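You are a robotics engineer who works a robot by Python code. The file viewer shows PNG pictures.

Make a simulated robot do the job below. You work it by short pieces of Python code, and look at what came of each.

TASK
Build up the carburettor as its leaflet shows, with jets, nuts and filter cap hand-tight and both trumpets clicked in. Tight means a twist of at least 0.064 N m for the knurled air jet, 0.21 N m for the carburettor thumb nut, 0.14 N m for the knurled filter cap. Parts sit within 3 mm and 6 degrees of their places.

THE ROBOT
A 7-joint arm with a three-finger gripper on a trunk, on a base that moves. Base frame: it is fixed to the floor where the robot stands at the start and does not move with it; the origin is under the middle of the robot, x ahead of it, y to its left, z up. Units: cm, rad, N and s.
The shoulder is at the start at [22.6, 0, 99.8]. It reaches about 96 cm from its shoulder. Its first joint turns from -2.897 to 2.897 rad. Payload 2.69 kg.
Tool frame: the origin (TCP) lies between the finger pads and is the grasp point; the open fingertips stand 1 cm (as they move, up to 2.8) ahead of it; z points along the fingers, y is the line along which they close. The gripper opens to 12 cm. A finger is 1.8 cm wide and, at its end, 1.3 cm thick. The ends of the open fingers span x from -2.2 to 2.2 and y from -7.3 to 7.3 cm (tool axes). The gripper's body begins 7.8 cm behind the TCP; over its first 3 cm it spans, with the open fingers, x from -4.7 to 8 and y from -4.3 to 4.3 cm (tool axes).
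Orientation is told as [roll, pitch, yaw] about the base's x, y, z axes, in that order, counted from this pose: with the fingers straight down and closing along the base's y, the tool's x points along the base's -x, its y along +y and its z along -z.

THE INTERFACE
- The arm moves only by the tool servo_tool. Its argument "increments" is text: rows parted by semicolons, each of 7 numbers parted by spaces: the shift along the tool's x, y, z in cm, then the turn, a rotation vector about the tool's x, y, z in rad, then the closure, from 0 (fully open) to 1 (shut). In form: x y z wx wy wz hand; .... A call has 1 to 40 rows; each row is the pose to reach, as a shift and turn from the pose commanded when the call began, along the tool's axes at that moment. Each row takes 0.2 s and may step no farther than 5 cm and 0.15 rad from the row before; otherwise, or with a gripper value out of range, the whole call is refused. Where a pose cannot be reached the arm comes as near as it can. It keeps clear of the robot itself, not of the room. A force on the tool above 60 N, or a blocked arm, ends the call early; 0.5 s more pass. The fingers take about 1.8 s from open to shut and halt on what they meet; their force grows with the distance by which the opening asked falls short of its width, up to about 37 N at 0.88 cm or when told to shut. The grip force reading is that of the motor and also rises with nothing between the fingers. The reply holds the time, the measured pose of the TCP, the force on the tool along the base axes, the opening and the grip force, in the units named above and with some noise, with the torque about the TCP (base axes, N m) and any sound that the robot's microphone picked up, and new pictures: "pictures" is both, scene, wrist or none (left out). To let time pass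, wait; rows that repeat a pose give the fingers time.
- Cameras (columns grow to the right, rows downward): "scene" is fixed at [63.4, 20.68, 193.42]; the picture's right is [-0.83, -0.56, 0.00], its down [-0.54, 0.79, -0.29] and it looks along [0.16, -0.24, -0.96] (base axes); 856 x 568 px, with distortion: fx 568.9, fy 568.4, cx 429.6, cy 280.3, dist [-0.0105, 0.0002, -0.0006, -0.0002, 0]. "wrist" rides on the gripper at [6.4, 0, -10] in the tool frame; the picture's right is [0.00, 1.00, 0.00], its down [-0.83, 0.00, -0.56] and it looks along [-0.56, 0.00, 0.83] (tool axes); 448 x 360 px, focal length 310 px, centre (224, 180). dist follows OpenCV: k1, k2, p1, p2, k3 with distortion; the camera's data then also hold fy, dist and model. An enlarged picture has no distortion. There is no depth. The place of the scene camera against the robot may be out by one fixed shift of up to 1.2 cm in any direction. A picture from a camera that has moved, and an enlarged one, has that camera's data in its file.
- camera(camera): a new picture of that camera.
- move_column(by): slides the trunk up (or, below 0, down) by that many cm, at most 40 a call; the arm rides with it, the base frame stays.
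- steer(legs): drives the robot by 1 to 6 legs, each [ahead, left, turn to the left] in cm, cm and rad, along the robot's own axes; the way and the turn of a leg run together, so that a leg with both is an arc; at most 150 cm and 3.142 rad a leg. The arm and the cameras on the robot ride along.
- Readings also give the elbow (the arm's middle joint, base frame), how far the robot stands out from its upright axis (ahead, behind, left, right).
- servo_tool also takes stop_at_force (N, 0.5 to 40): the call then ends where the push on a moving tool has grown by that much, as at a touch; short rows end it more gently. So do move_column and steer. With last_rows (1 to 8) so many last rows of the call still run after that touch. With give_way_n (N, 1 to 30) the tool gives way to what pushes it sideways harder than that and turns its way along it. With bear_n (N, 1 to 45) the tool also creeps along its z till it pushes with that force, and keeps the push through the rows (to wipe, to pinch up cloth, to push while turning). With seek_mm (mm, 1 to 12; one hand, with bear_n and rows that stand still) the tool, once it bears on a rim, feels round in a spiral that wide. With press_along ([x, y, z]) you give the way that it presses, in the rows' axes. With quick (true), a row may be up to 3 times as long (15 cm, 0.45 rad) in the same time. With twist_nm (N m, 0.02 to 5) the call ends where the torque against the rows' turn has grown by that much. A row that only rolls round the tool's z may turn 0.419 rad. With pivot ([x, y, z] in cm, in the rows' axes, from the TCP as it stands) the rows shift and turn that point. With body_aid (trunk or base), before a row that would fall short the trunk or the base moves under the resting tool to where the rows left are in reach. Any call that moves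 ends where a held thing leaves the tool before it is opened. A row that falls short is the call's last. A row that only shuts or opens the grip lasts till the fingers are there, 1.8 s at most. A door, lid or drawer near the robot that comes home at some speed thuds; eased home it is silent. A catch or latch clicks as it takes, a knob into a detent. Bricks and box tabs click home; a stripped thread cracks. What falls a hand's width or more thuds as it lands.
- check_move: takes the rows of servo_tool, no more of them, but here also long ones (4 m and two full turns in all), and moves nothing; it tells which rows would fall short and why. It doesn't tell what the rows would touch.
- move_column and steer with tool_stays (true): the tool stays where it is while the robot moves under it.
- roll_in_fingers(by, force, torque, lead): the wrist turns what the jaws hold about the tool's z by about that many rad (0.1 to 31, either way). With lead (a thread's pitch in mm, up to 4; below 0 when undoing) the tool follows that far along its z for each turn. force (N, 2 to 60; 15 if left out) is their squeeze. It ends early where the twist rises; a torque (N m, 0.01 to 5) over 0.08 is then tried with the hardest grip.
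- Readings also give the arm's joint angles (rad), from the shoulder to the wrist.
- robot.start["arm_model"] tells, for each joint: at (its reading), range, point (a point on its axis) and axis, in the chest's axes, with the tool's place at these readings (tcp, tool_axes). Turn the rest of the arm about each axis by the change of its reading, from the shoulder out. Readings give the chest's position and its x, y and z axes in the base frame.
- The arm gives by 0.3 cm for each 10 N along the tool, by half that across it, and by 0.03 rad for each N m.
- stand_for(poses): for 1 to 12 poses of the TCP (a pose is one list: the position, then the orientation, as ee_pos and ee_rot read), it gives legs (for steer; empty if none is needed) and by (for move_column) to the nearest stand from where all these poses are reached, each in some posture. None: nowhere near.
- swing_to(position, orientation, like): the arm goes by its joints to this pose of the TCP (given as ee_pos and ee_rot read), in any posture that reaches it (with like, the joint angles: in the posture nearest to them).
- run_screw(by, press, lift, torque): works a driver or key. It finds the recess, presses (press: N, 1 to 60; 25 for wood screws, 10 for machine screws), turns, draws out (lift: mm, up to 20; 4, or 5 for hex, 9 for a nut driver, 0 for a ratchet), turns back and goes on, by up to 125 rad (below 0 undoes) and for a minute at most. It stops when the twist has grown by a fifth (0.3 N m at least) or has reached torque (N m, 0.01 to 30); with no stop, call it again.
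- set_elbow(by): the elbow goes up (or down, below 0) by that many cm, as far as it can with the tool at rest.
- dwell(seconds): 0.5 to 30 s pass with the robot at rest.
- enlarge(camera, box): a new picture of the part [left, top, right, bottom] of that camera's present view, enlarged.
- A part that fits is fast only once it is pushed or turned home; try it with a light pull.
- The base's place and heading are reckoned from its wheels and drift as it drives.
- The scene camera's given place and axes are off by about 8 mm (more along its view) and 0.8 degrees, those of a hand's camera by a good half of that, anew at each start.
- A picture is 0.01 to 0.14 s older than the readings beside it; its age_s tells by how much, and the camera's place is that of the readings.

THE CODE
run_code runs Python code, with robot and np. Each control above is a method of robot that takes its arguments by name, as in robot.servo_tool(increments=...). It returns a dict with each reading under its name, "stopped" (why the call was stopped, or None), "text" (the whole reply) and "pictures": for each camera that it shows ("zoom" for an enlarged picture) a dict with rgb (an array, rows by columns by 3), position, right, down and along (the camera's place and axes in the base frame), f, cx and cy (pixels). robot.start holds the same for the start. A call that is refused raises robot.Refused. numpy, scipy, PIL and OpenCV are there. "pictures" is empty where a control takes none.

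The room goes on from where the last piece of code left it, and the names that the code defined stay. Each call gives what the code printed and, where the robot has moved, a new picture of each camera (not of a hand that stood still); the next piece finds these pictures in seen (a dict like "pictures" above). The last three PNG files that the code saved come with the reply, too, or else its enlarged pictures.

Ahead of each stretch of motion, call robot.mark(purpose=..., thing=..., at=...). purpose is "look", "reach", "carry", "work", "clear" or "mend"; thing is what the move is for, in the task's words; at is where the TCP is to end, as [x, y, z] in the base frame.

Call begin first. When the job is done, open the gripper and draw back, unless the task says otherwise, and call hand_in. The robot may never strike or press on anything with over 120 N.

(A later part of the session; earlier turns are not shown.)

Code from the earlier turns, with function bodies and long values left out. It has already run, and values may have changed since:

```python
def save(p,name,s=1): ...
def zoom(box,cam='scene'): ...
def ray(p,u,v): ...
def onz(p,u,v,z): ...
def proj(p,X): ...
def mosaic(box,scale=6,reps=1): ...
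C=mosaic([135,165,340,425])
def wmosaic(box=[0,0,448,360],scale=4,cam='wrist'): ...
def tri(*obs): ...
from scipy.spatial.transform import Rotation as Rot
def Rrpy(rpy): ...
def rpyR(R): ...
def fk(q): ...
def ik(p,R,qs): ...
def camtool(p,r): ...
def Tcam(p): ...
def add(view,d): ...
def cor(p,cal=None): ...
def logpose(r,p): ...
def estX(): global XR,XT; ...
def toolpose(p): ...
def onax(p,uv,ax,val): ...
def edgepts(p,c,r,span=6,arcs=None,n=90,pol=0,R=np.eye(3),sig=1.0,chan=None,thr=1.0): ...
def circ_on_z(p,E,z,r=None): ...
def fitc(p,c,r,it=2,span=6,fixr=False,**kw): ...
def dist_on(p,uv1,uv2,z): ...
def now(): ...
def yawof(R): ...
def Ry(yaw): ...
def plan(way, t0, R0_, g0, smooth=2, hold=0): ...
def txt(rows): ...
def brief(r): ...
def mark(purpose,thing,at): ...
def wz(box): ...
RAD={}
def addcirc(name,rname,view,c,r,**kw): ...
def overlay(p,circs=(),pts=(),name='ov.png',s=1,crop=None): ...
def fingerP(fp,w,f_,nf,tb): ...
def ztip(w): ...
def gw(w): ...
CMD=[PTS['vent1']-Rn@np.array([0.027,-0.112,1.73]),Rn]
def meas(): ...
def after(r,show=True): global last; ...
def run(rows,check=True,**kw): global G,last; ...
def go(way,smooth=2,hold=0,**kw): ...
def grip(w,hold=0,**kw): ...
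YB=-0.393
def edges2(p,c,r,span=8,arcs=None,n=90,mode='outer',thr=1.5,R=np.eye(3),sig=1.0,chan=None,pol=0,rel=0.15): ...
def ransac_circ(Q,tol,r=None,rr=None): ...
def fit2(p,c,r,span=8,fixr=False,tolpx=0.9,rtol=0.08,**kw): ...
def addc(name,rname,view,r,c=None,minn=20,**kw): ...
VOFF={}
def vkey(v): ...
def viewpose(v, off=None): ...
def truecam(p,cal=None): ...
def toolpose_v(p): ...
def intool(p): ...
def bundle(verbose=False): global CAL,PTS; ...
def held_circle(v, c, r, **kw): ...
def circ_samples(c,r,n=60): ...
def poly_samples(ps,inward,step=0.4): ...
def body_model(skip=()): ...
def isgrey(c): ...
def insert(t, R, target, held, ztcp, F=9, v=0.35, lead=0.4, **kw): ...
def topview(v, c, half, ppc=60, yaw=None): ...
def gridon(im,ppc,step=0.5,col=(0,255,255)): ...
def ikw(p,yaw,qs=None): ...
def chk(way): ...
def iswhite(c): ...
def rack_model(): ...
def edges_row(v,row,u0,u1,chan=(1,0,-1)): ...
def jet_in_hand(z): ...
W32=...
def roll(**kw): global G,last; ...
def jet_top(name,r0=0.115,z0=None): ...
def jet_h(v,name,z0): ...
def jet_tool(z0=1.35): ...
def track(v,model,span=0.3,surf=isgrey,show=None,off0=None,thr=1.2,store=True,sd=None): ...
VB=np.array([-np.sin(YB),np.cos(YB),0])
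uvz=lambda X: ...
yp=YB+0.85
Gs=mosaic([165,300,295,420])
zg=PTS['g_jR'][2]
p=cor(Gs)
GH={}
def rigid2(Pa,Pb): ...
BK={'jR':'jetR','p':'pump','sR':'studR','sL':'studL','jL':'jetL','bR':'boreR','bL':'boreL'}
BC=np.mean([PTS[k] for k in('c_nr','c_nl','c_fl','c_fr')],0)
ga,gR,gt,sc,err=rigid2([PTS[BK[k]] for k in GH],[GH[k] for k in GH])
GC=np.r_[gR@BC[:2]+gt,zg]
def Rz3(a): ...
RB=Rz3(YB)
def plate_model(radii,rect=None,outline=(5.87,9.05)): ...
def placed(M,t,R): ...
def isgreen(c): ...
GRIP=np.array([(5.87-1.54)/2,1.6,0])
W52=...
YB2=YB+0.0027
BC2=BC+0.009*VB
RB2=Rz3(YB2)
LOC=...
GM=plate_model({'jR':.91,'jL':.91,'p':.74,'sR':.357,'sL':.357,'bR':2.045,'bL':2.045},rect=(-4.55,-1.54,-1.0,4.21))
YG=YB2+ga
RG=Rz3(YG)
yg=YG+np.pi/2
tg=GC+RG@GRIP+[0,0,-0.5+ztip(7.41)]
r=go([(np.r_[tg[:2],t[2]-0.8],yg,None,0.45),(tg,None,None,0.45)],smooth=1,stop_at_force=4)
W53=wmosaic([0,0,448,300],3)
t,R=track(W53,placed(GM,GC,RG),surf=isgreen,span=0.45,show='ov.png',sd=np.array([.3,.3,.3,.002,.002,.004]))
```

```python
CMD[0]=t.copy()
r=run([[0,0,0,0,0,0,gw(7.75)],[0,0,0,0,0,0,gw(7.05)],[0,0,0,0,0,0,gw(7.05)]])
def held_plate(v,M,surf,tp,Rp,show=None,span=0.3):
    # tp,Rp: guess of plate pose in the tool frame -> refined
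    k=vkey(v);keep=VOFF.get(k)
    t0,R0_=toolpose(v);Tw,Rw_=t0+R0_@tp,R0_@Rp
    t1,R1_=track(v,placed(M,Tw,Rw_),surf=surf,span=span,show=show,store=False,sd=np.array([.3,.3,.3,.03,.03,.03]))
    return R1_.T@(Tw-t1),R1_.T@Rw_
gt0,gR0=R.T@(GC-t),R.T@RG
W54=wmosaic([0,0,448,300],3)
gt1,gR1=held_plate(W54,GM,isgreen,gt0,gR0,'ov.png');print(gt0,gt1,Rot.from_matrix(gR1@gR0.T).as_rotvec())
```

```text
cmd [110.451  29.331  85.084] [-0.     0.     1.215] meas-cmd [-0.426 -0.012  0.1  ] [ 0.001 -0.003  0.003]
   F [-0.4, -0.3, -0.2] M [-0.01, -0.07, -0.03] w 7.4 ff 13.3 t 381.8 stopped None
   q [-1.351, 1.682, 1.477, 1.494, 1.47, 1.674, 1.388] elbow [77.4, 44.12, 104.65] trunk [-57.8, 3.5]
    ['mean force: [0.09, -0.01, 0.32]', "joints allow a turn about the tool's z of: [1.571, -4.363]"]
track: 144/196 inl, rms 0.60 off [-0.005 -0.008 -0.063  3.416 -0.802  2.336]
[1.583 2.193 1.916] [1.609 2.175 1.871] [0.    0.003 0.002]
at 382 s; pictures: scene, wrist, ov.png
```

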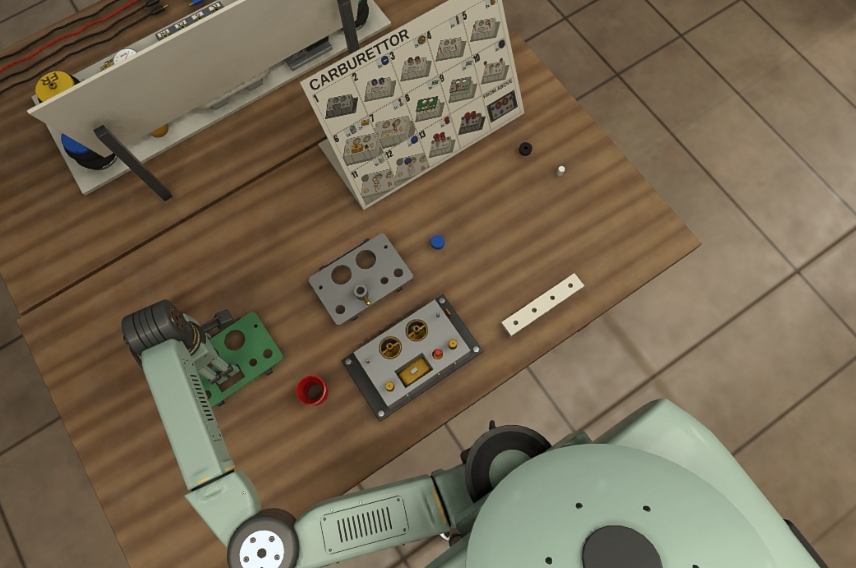

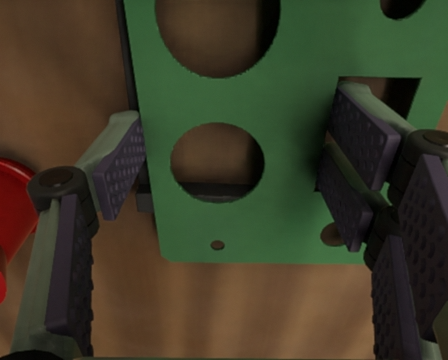

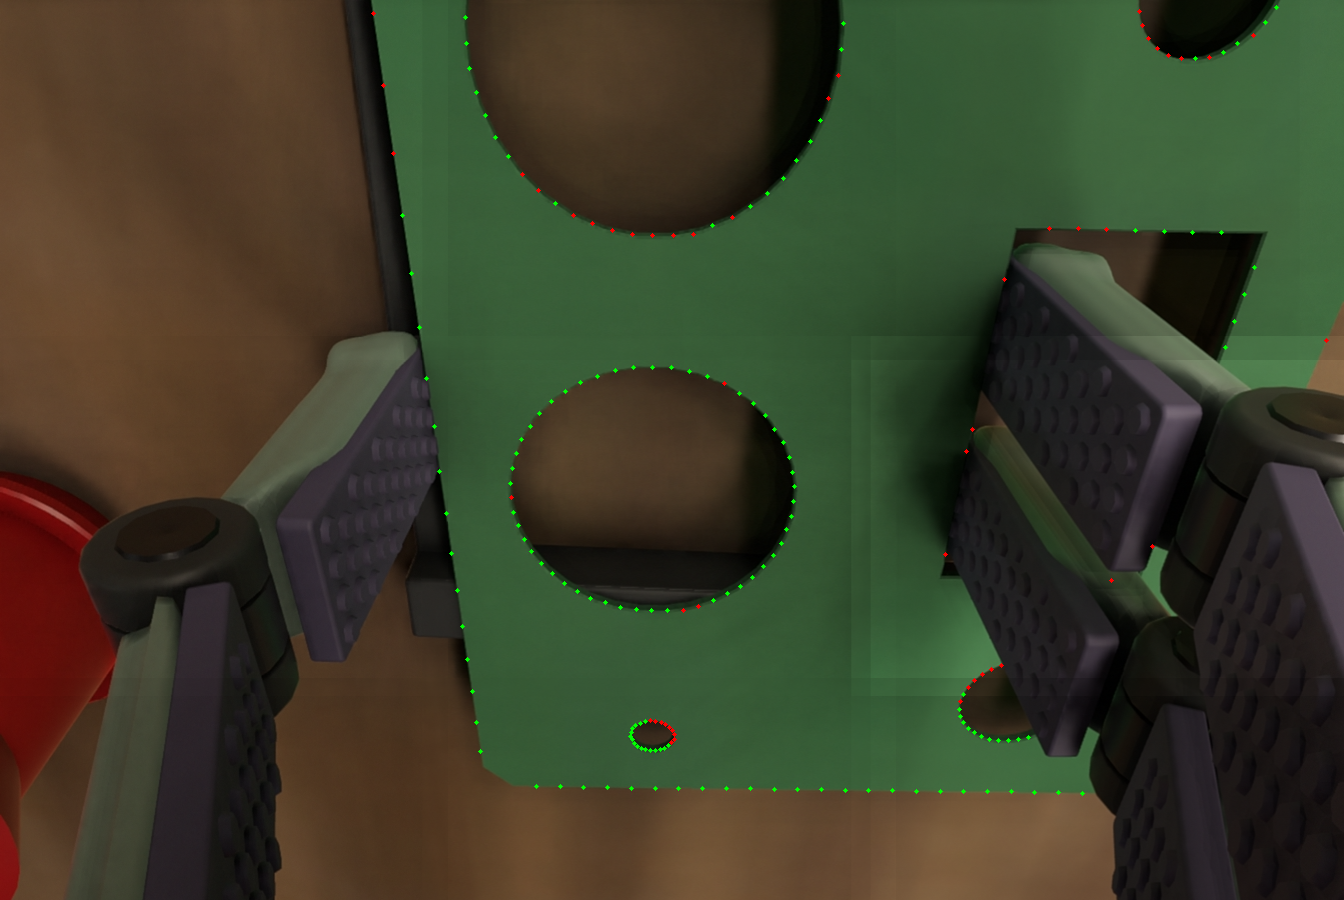

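```python
def tool_for(plate_t,plate_R,tp,Rp):
    Rt=plate_R@Rp.T;return plate_t-Rt@tp,Rt
gt1=np.array([1.595,2.175,1.9]);gR1=Rot.from_rotvec([0,0,0.001]).as_matrix()@gR0
tt,Rt=tool_for(BC2+[0,0,3.15],RB2,gt1,gR1);print(tt,rpyR(Rt))
mark('carry','gasket',tt-[0,0,2.6])
t=CMD[0]
r=go([(t+[0,0,1.0],None,None,0.6),(t+[0,0,6.0],None,None,2.2),(np.r_[t[:2]*0.7+tt[:2]*0.3,95.0],Rt,None,3.3),(tt+[0,0,1.2],Rt,None,3.3),(tt,Rt,None,0.8)],smooth=3)
W55=wmosaic([0,0,448,360],3);save(W55,'z.png')
gt2,gR2=held_plate(W55,GM,isgreen,gt1,gR1,'ov.png');print(gt2,Rot.from_matrix(gR2@gR1.T).as_rotvec())
Sc=mosaic([335,285,490,425]);Sc['id']='scene';save(Sc,'s.png')
```

```text
[81.059  8.762 93.872] [ 0.001 -0.003  1.184]
cmd [81.059  8.762 93.872] [ 0.001 -0.003  1.184] meas-cmd [-0.343 -0.192  0.018] [-0.003 -0.005  0.004]
   F [-0.4, 0.1, 0.0] M [0.0, -0.01, -0.02] w 7.4 ff 13.7 t 386.5 stopped None
   q [-1.419, 1.932, 1.094, 2.405, 0.988, 1.6, 0.489] elbow [73.9, 43.82, 114.18] trunk [-57.8, 3.5]
    ["joints allow a turn about the tool's z of: [2.618, -0.175]"]
track: 135/195 inl, rms 0.54 off [-0.037 -0.027 -0.054  3.626 -3.237  0.439]
[1.609 2.168 1.865] [-0.002  0.005  0.   ]
at 387 s; pictures: scene, wrist, z.png, ov.png, s.png
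```

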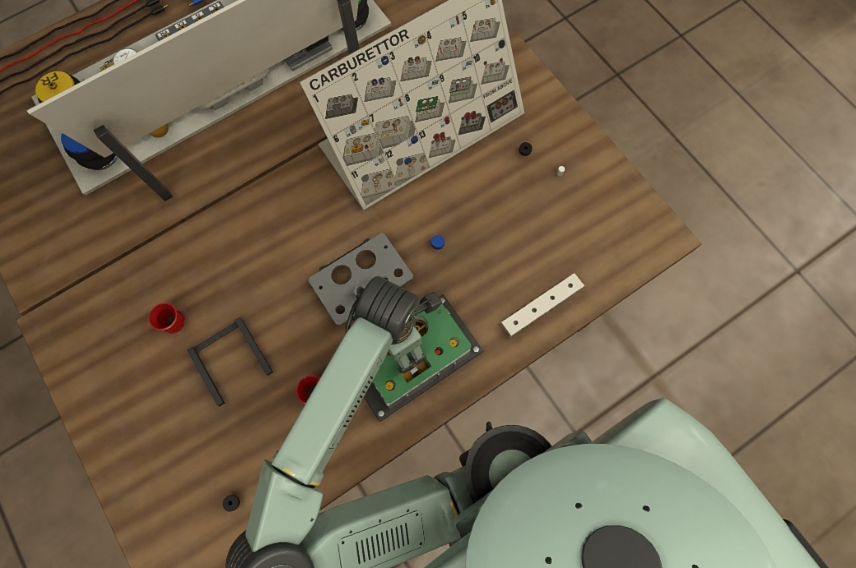

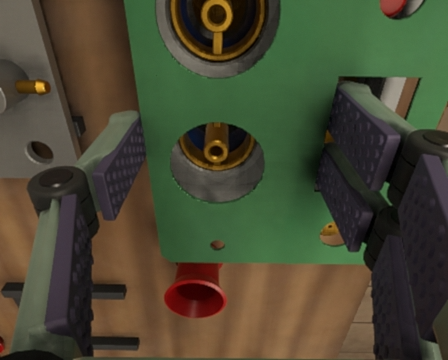

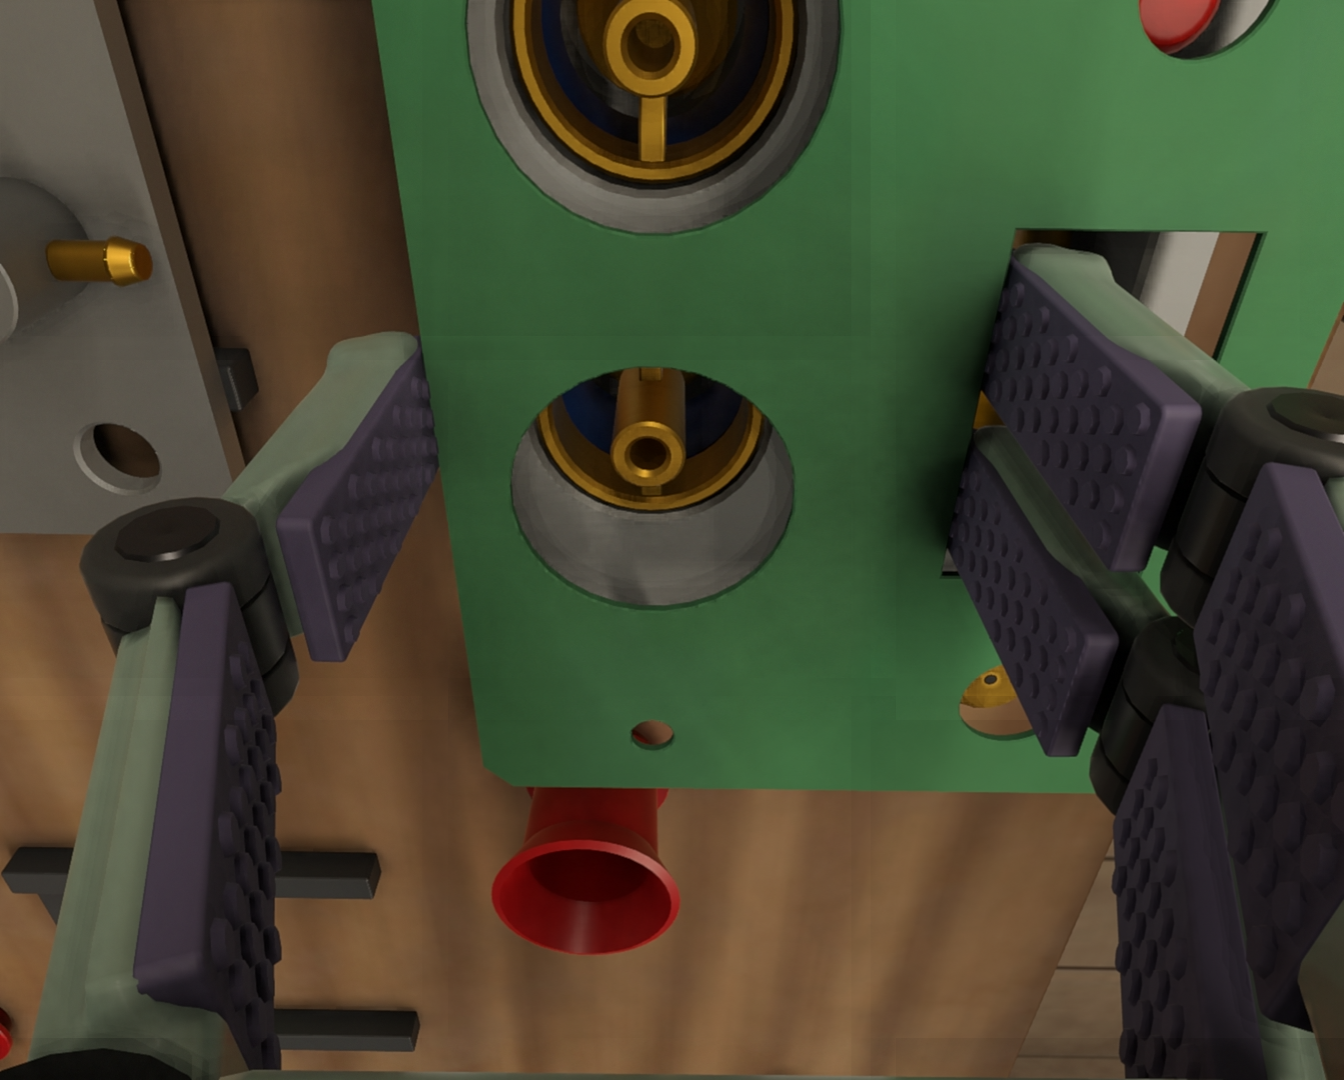

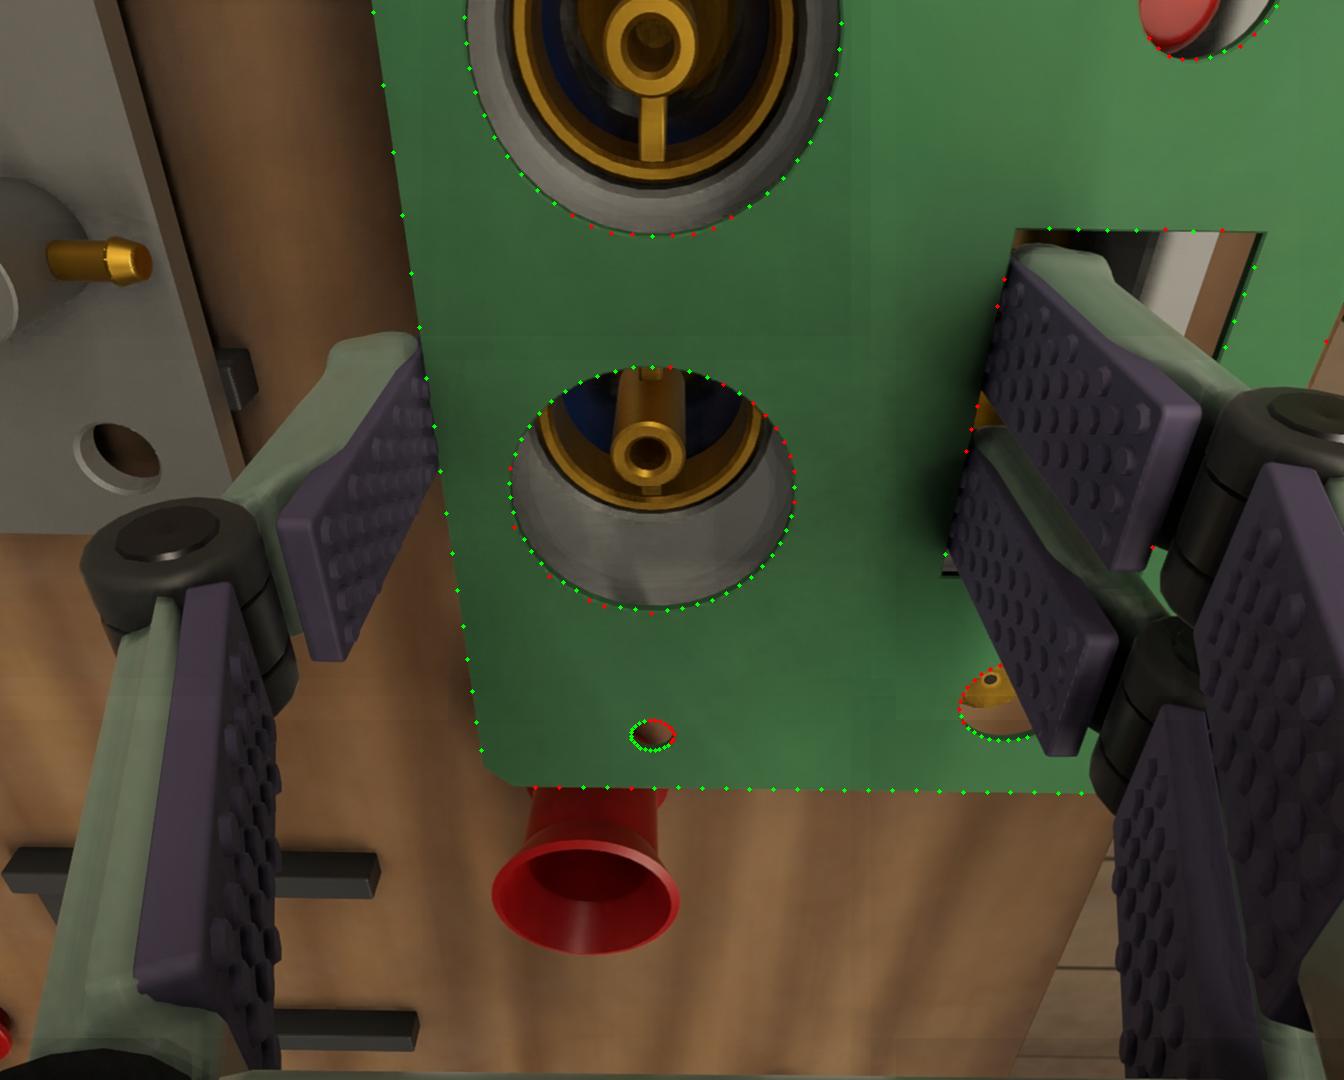

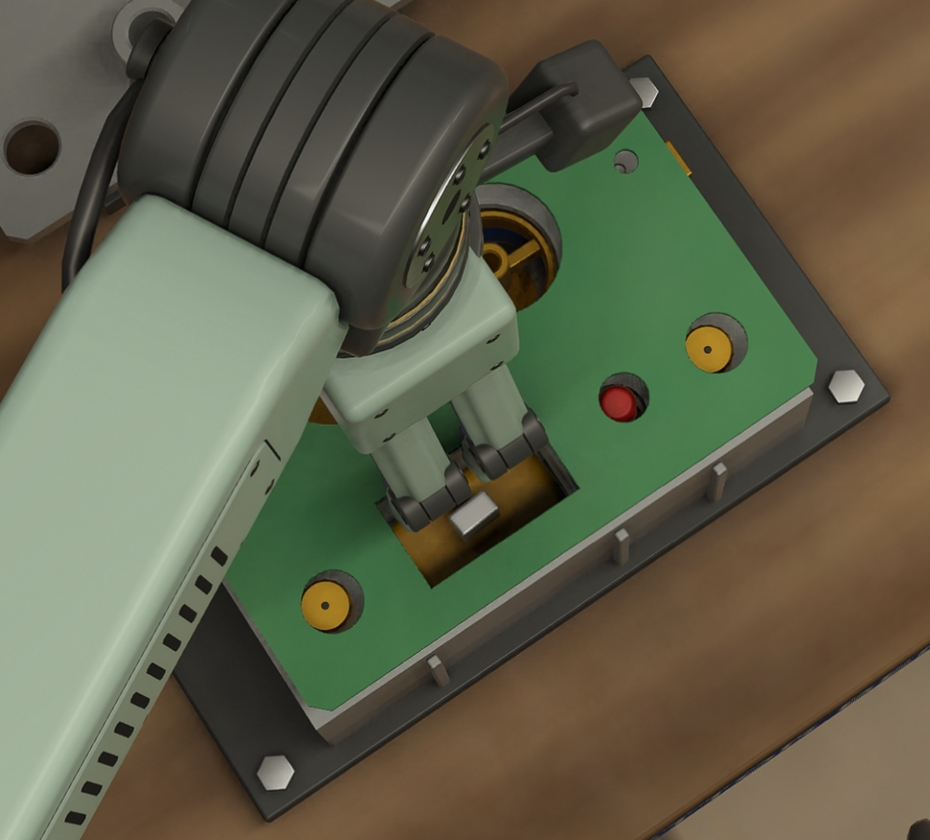

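```python
def bore_model():
    M=[circ_samples(PTS[k],RAD['bore'],120) for k in('boreR','boreL')]
    return np.vstack([m[0] for m in M]),np.vstack([m[1] for m in M])
def isgrey2(c):
    s=c.sum();return s>90 and 0.31<c[0]/s<0.385 and 0.31<c[1]/s<0.355
t,R=track(W55,bore_model(),surf=isgrey2,span=0.3,show='ov.png',off0=[0.1,0.1,0,0,0,0]);print(t,rpyR(R))
p=cor(W55)
c,rr,E,n=fit2(p,PTS['jetL']+[0,0,2.23],0.115,span=8,mode='max',rtol=.3);print('jet dot',RB2.T@(c-PTS['jetL']),rr)
# gasket holes in the tool frame
pt=intool(W55);H={}
for k,r0,arcs in(('bR',2.045,[(0,180)]),('bL',2.045,None),('sL',.357,None),('jL',.91,[(60,250)]),('p',.74,[(20,170)])):
    g=gt1+gR1@LOC[k];c,rr,E,n=fit2(pt,g,r0,span=6,mode='outer',arcs=arcs,n=120,thr=1.0);H[k]=c
    w=t+R@c;print(k,'vs model',c-g,round(rr,3),len(E),n,' world minus body',RB2.T@(w-BC2)-LOC[k])
# scene
ps=cor(Sc);zt=(t+R@gt1)[2]
for k,r0 in(('jR',.91),('jL',.91),('p',.74),('sR',.357)):
    g=BC2+RB2@LOC[k];zz=(t+R@(gt1+gR1@LOC[k]))[2]
    c,rr,E,n=fit2(ps,np.r_[g[:2],zz],r0,span=9,mode='max',chan=[-1,1.,0],pol=1,rtol=.1);print('scene',k,RB2.T@(c-g),round(rr,3),len(E))
for k in('jetR','jetL'):
    c,rr,E,n=fit2(ps,PTS[k]+[0,0,2.23],0.115,span=3,mode='max',rtol=.4);print('scene dot',k,RB2.T@(c-PTS[k]),rr)
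```

```text
track: 109/120 inl, rms 0.30 off [ 0.073 -0.029 -0.082 -0.095  0.034  0.035]
[80.846  8.591 93.797] [-0.003 -0.006  1.187]
jet dot [-0.001 -0.006  2.23 ] 0.107461469170226
bR vs model [-0.009 -0.008  0.   ] 2.047 51 60  world minus body [-0.102 -0.221  3.061]
bL vs model [0.017 0.002 0.   ] 2.046 100 120  world minus body [-0.132 -0.247  3.082]
sL vs model [0.038 0.006 0.   ] 0.367 116 120  world minus body [-0.151 -0.269  3.1  ]
jL vs model [ 0.026 -0.025  0.   ] 0.914 61 62  world minus body [-0.116 -0.276  3.073]
p vs model [ 0.038 -0.015  0.   ] 0.795 38 47  world minus body [-0.092 -0.288  3.035]
scene jR [-0.108 -0.248  3.022] 0.918 90
scene jL [-0.145 -0.248  3.073] 0.919 90
scene p [-0.113 -0.256  3.035] 0.742 90
scene sR [-0.099 -0.223  3.043] 0.367 90
scene dot jetR [-0.008 -0.015  2.23 ] 0.10913815498507744
scene dot jetL [0.004 0.001 2.23 ] 0.11056600342553394
at 387 s; pictures: ov.png
```

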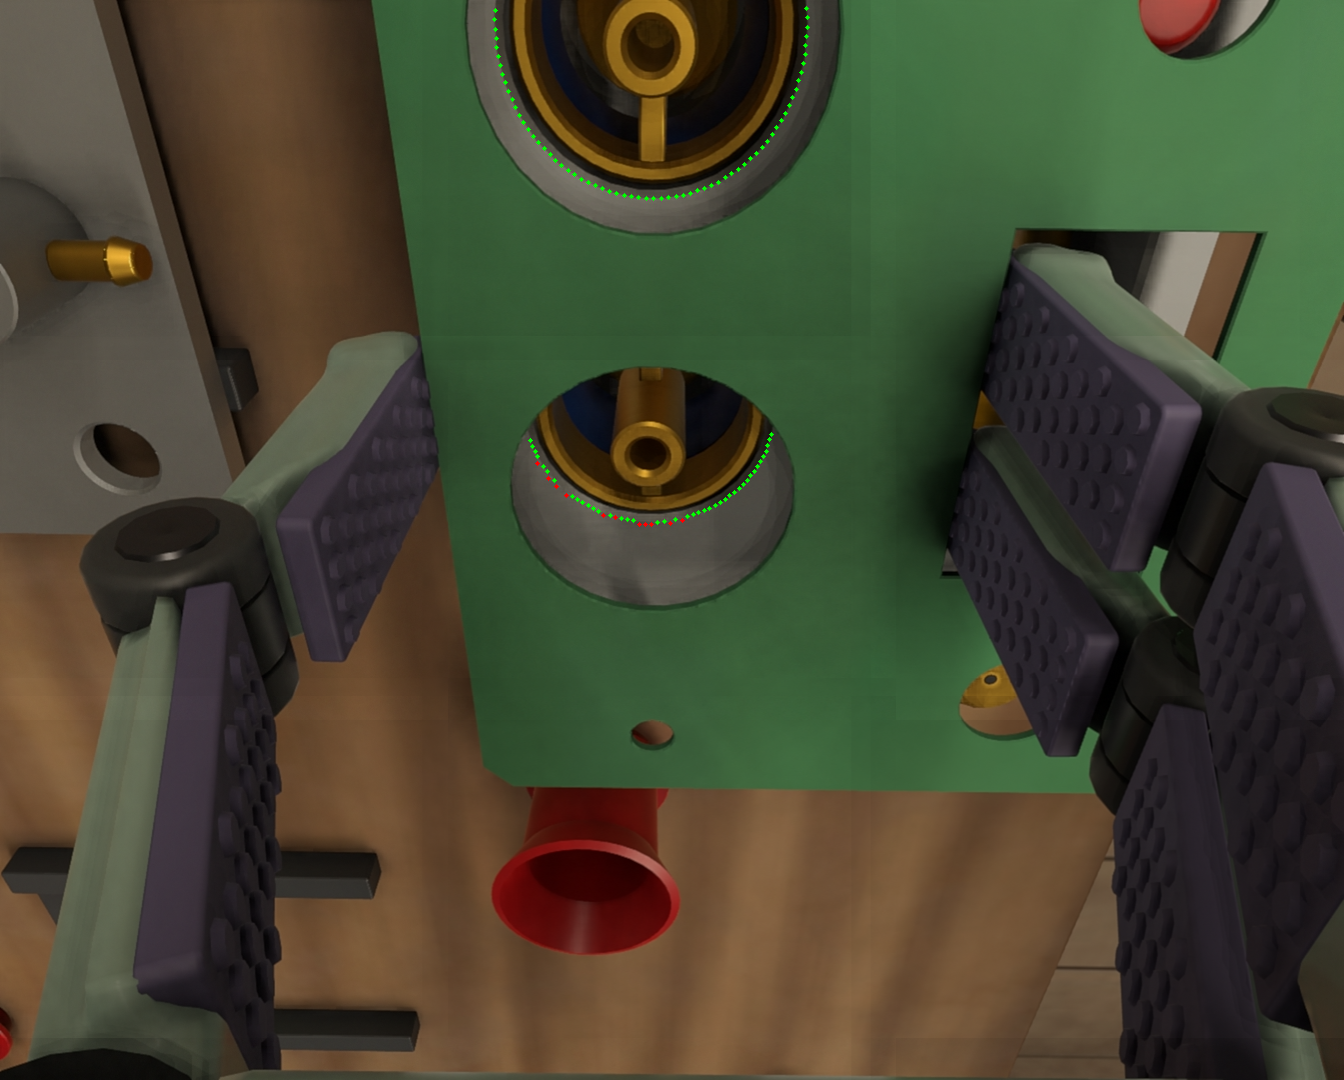

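```python
CMD[0]=t.copy();CMD[1]=Rt.copy()
gc=t+R@gt1
Rn=Rz3(-0.003)@CMD[1]
d=RB2@np.array([0.122,0.245,0])+np.cross([0,0,-0.003],t-gc)
r=go([(t+d+[0,0,-0.25],Rn,None,0.2),(t+d+[0,0,-0.92],Rn,None,0.25)],smooth=1,stop_at_force=2.5)
def gasket_check():
    global W56,Sc
    W56=wmosaic([0,0,448,300],3);Sc=mosaic([335,285,490,425]);Sc['id']='scene';save(Sc,'s.png')
    t,R=track(W56,bore_model(),surf=isgrey2,span=0.25,show='ov.png');print(t,rpyR(R))
    pt=intool(W56)
    for k,r0,arcs in(('bR',2.045,[(0,180)]),('bL',2.045,None),('sL',.362,None),('jL',.91,[(60,250)])):
        g=gt1+gR1@LOC[k];c,rr,E,n=fit2(pt,g,r0,span=6,mode='outer',arcs=arcs,n=120,thr=1.0)
        w=t+R@c;print(k,'vs model',c-g,round(rr,3),len(E),n,' world minus body',RB2.T@(w-BC2)-LOC[k])
    ps=cor(Sc)
    for k,r0 in(('jR',.91),('jL',.91),('p',.74),('sR',.357)):
        g=BC2+RB2@LOC[k];zz=(t+R@(gt1+gR1@LOC[k]))[2]
        c,rr,E,n=fit2(ps,np.r_[g[:2],zz],r0,span=6,mode='max',chan=[-1,1.,0],pol=1,rtol=.1);print('scene',k,RB2.T@(c-g),round(rr,3),len(E))
    return t,R
t,R=gasket_check()
```

```text
cmd [81.054  8.763 92.877] [ 0.001 -0.003  1.181] meas-cmd [-0.067 -0.001 -0.012] [-0.003 -0.005  0.007]
   F [0.6, 0.5, 0.0] M [0.01, 0.0, -0.01] w 7.4 ff 13.8 t 388.1 stopped None
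   q [-1.421, 1.922, 1.122, 2.414, 1.016, 1.588, 0.49] elbow [74.11, 44.22, 114.11] trunk [-57.8, 3.5]
    ["joints allow a turn about the tool's z of: [2.618, -0.175]"]
track: 50/117 inl, rms 0.62 off [ 0.163 -0.18   0.247  0.032 -0.052  0.013]
[81.147  8.604 93.117] [-0.002 -0.006  1.187]
bR vs model [-0.009 -0.008  0.   ] 2.046 57 60  world minus body [ 0.171 -0.094  2.38 ]
bL vs model [0.016 0.001 0.   ] 2.045 108 120  world minus body [ 0.141 -0.118  2.402]
sL vs model [0.043 0.006 0.   ] 0.371 108 120  world minus body [ 0.12  -0.146  2.42 ]
jL vs model [ 0.02  -0.016  0.   ] 0.919 58 62  world minus body [ 0.145 -0.144  2.398]
scene jR [0.031 0.02  2.346] 0.92 90
scene jL [-0.009 -0.006  2.398] 0.923 90
scene p [0.034 0.016 2.359] 0.74 75
scene sR [0.026 0.053 2.361] 0.365 90
at 388 s; pictures: scene, wrist, s.png, ov.png
```

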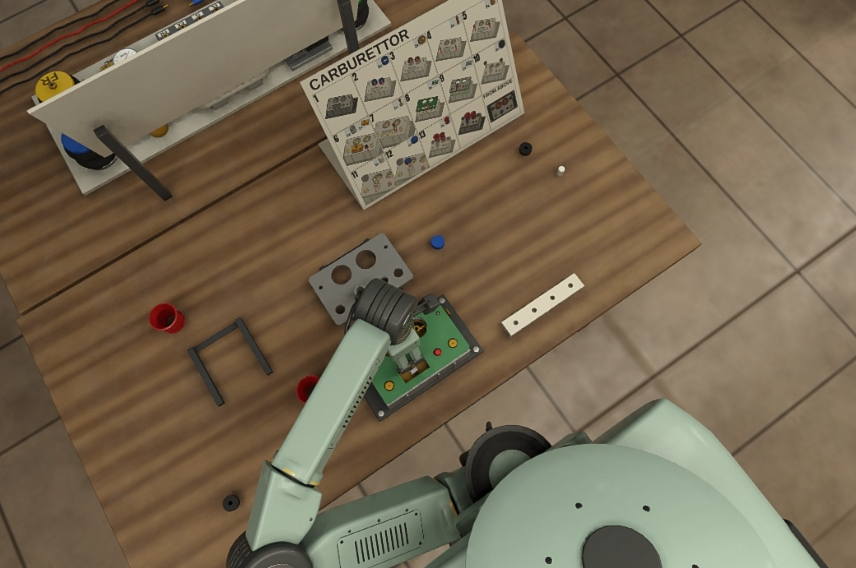

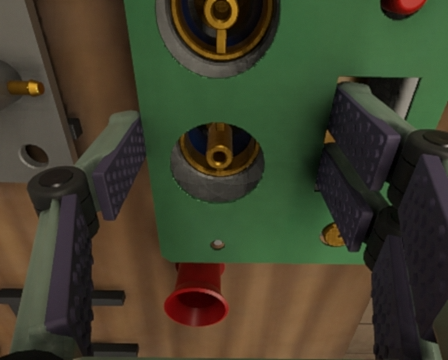

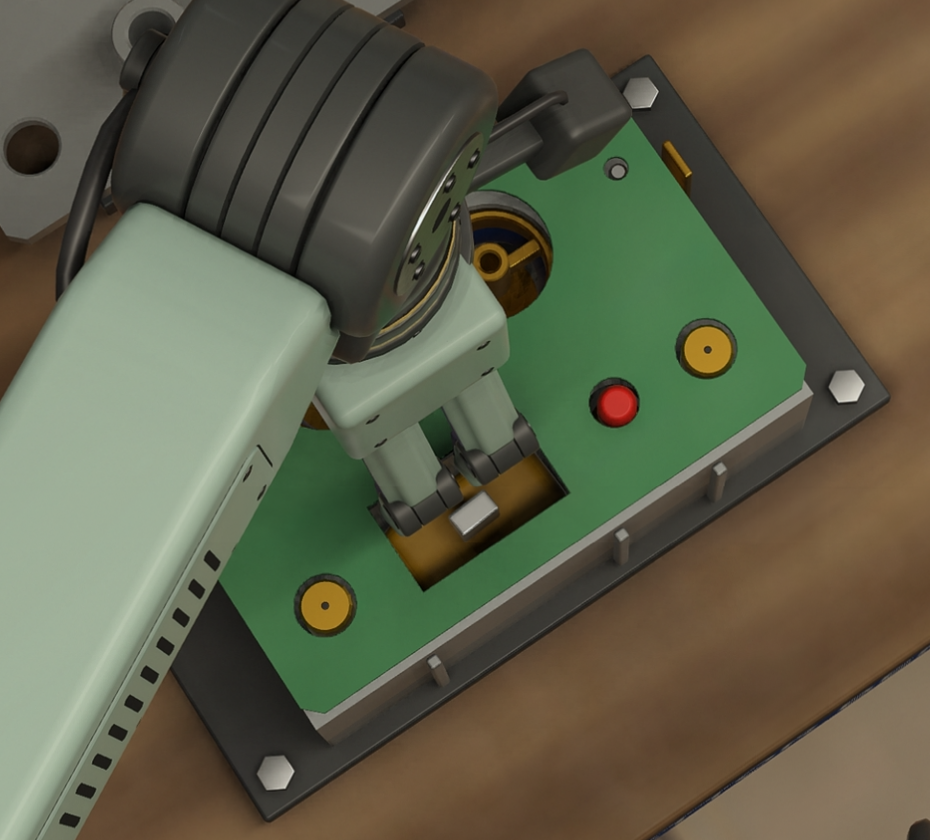

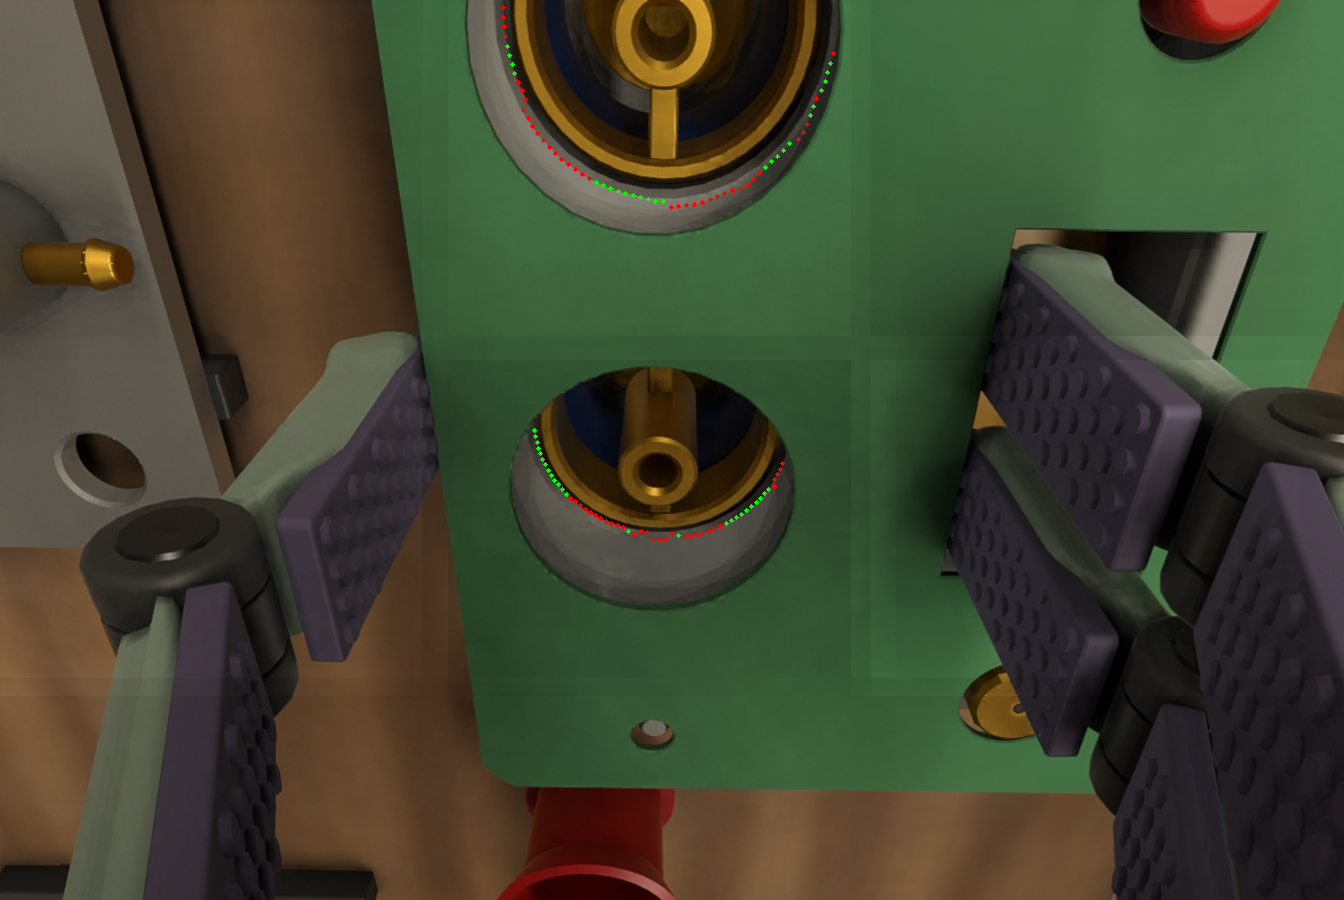

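```python
def off_from_cmd(v):
    t,R=toolpose(v);return np.r_[CMD[0]-t,0,0,0]
def gasket_check(new=True):
    global W56,Sc
    if new: W56=wmosaic([0,0,448,300],3);Sc=mosaic([335,285,490,425]);Sc['id']='scene'
    save(Sc,'s.png')
    t,R=track(W56,bore_model(),surf=isgrey2,span=0.12,show='ov.png',off0=off_from_cmd(W56),thr=2.2);print(t,rpyR(R))
    pt=intool(W56)
    for k,r0,arcs in(('bR',2.045,[(0,180)]),('bL',2.045,None),('sL',.362,None),('jL',.91,[(60,250)])):
        try:
            g=gt1+gR1@LOC[k];c,rr,E,n=fit2(pt,g,r0,span=6,mode='outer',arcs=arcs,n=120,thr=1.0)
            w=t+R@c;print(k,'vs model',c-g,round(rr,3),len(E),n,' world minus body',RB2.T@(w-BC2)-LOC[k])
        except Exception as e: print(k,e)
    ps=cor(Sc)
    for k,r0 in(('jR',.91),('jL',.91),('p',.74),('sR',.357)):
        try:
            g=BC2+RB2@LOC[k];zz=(t+R@(gt1+gR1@LOC[k]))[2]
            c,rr,E,n=fit2(ps,np.r_[g[:2],zz],r0,span=6,mode='max',chan=[-1,1.,0],pol=1,rtol=.1);print('scene',k,RB2.T@(c-g),round(rr,3),len(E))
        except Exception as e: print(k,e)
    return t,R
t,R=gasket_check(False)
c,rr,E,n=fit2(cor(Sc),PTS['studR'],0.21,span=3,mode='max',rtol=.3);print('scene stud',RB2.T@(c-PTS['studR']),rr)
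```

```text
track: 99/111 inl, rms 0.30 off [ 0.122 -0.037 -0.031 -0.054  0.009 -0.026]
[81.105  8.747 92.839] [-0.002 -0.006  1.187]
bR vs model [-0.009 -0.008  0.   ] 2.046 57 60  world minus body [0.078 0.022 2.102]
bL vs model [0.016 0.001 0.   ] 2.045 108 120  world minus body [ 0.048 -0.003  2.123]
sL vs model [0.043 0.006 0.   ] 0.371 108 120  world minus body [ 0.027 -0.031  2.141]
jL vs model [ 0.02  -0.016  0.   ] 0.919 58 62  world minus body [ 0.052 -0.028  2.119]
scene jR [ 0.072 -0.016  2.069] 0.923 90
scene jL [ 0.032 -0.004  2.119] 0.925 90
scene p [ 0.075 -0.01   2.081] 0.743 75
scene sR [0.084 0.015 2.084] 0.366 90
scene stud [ 0.022 -0.022  0.   ] 0.19049138786183348
at 388 s; pictures: s.png, ov.png
```

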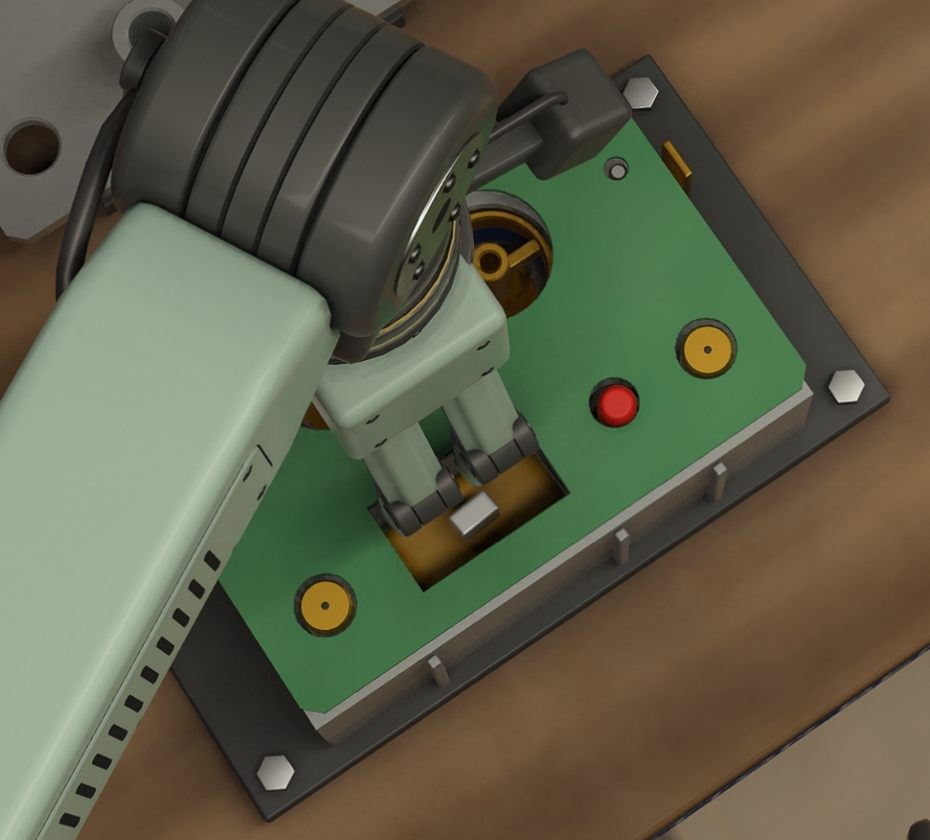

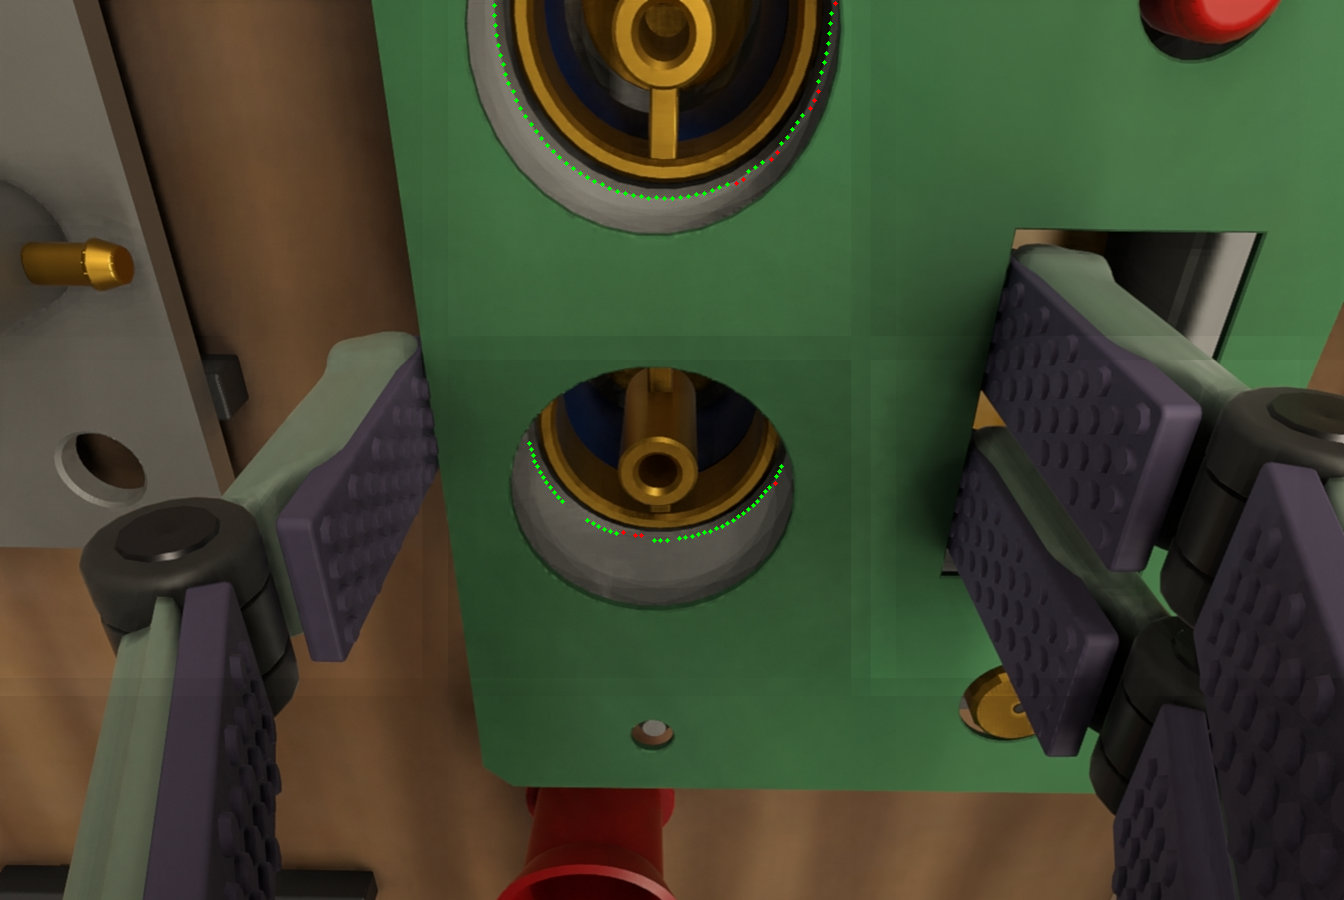

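```python
CMD[0]=t.copy()
Rn=Rz3(-0.003)@CMD[1]
d=RB2@np.array([-0.045,0.005,0])
r=go([(t+d+[0,0,-0.12],Rn,None,0.15),(t+d+[0,0,-1.5],Rn,None,0.2)],smooth=1,stop_at_force=3)
t,R=gasket_check()
```

```text
cmd [80.896  8.649 91.472] [-0.004 -0.007  1.18 ] meas-cmd [0. 0. 0.] [0. 0. 0.]
   F [-0.2, -0.4, 0.3] M [0.01, -0.05, -0.01] w 7.4 ff 13.4 t 390.8 stopped stopped in row 9: the force on the tool changed by as much as was asked; the commanded pose now lies on the row's line, as far along as the tool got
   q [-1.417, 1.908, 1.159, 2.438, 1.052, 1.567, 0.489] elbow [74.12, 43.91, 113.54] trunk [-57.9, 3.4]
    ["joints allow a turn about the tool's z of: [2.618, -0.349]", "stopped in row 9: the force on the tool changed by as much as was asked; the commanded pose now lies on the row's line, as far along as the tool got"]
track: 31/42 inl, rms 0.43 off [ 0.161  0.06  -0.128  0.006 -0.016 -0.006]
[81.043  8.739 91.325] [-0.004 -0.008  1.179]
bR vs model [-0.012 -0.009  0.   ] 2.045 59 60  world minus body [-0.01  -0.008  0.58 ]
bL vs model [ 0.017 -0.001  0.   ] 2.045 103 120  world minus body [ 0.008 -0.036  0.614]
sL vs model [0.013 0.003 0.   ] 0.39 88 115  world minus body [ 0.027 -0.033  0.642]
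jL vs model [-0.002  0.003  0.   ] 0.951 40 58  world minus body [0.023 0.01  0.61 ]
scene jR [-0.015 -0.039  0.53 ] 0.967 71
scene jL [0.046 0.016 0.61 ] 0.942 73
scene p [-0.031 -0.008  0.55 ] 0.756 70
scene sR [-0.027 -0.034  0.551] 0.389 66
at 391 s; pictures: scene, wrist, s.png, ov.png
```

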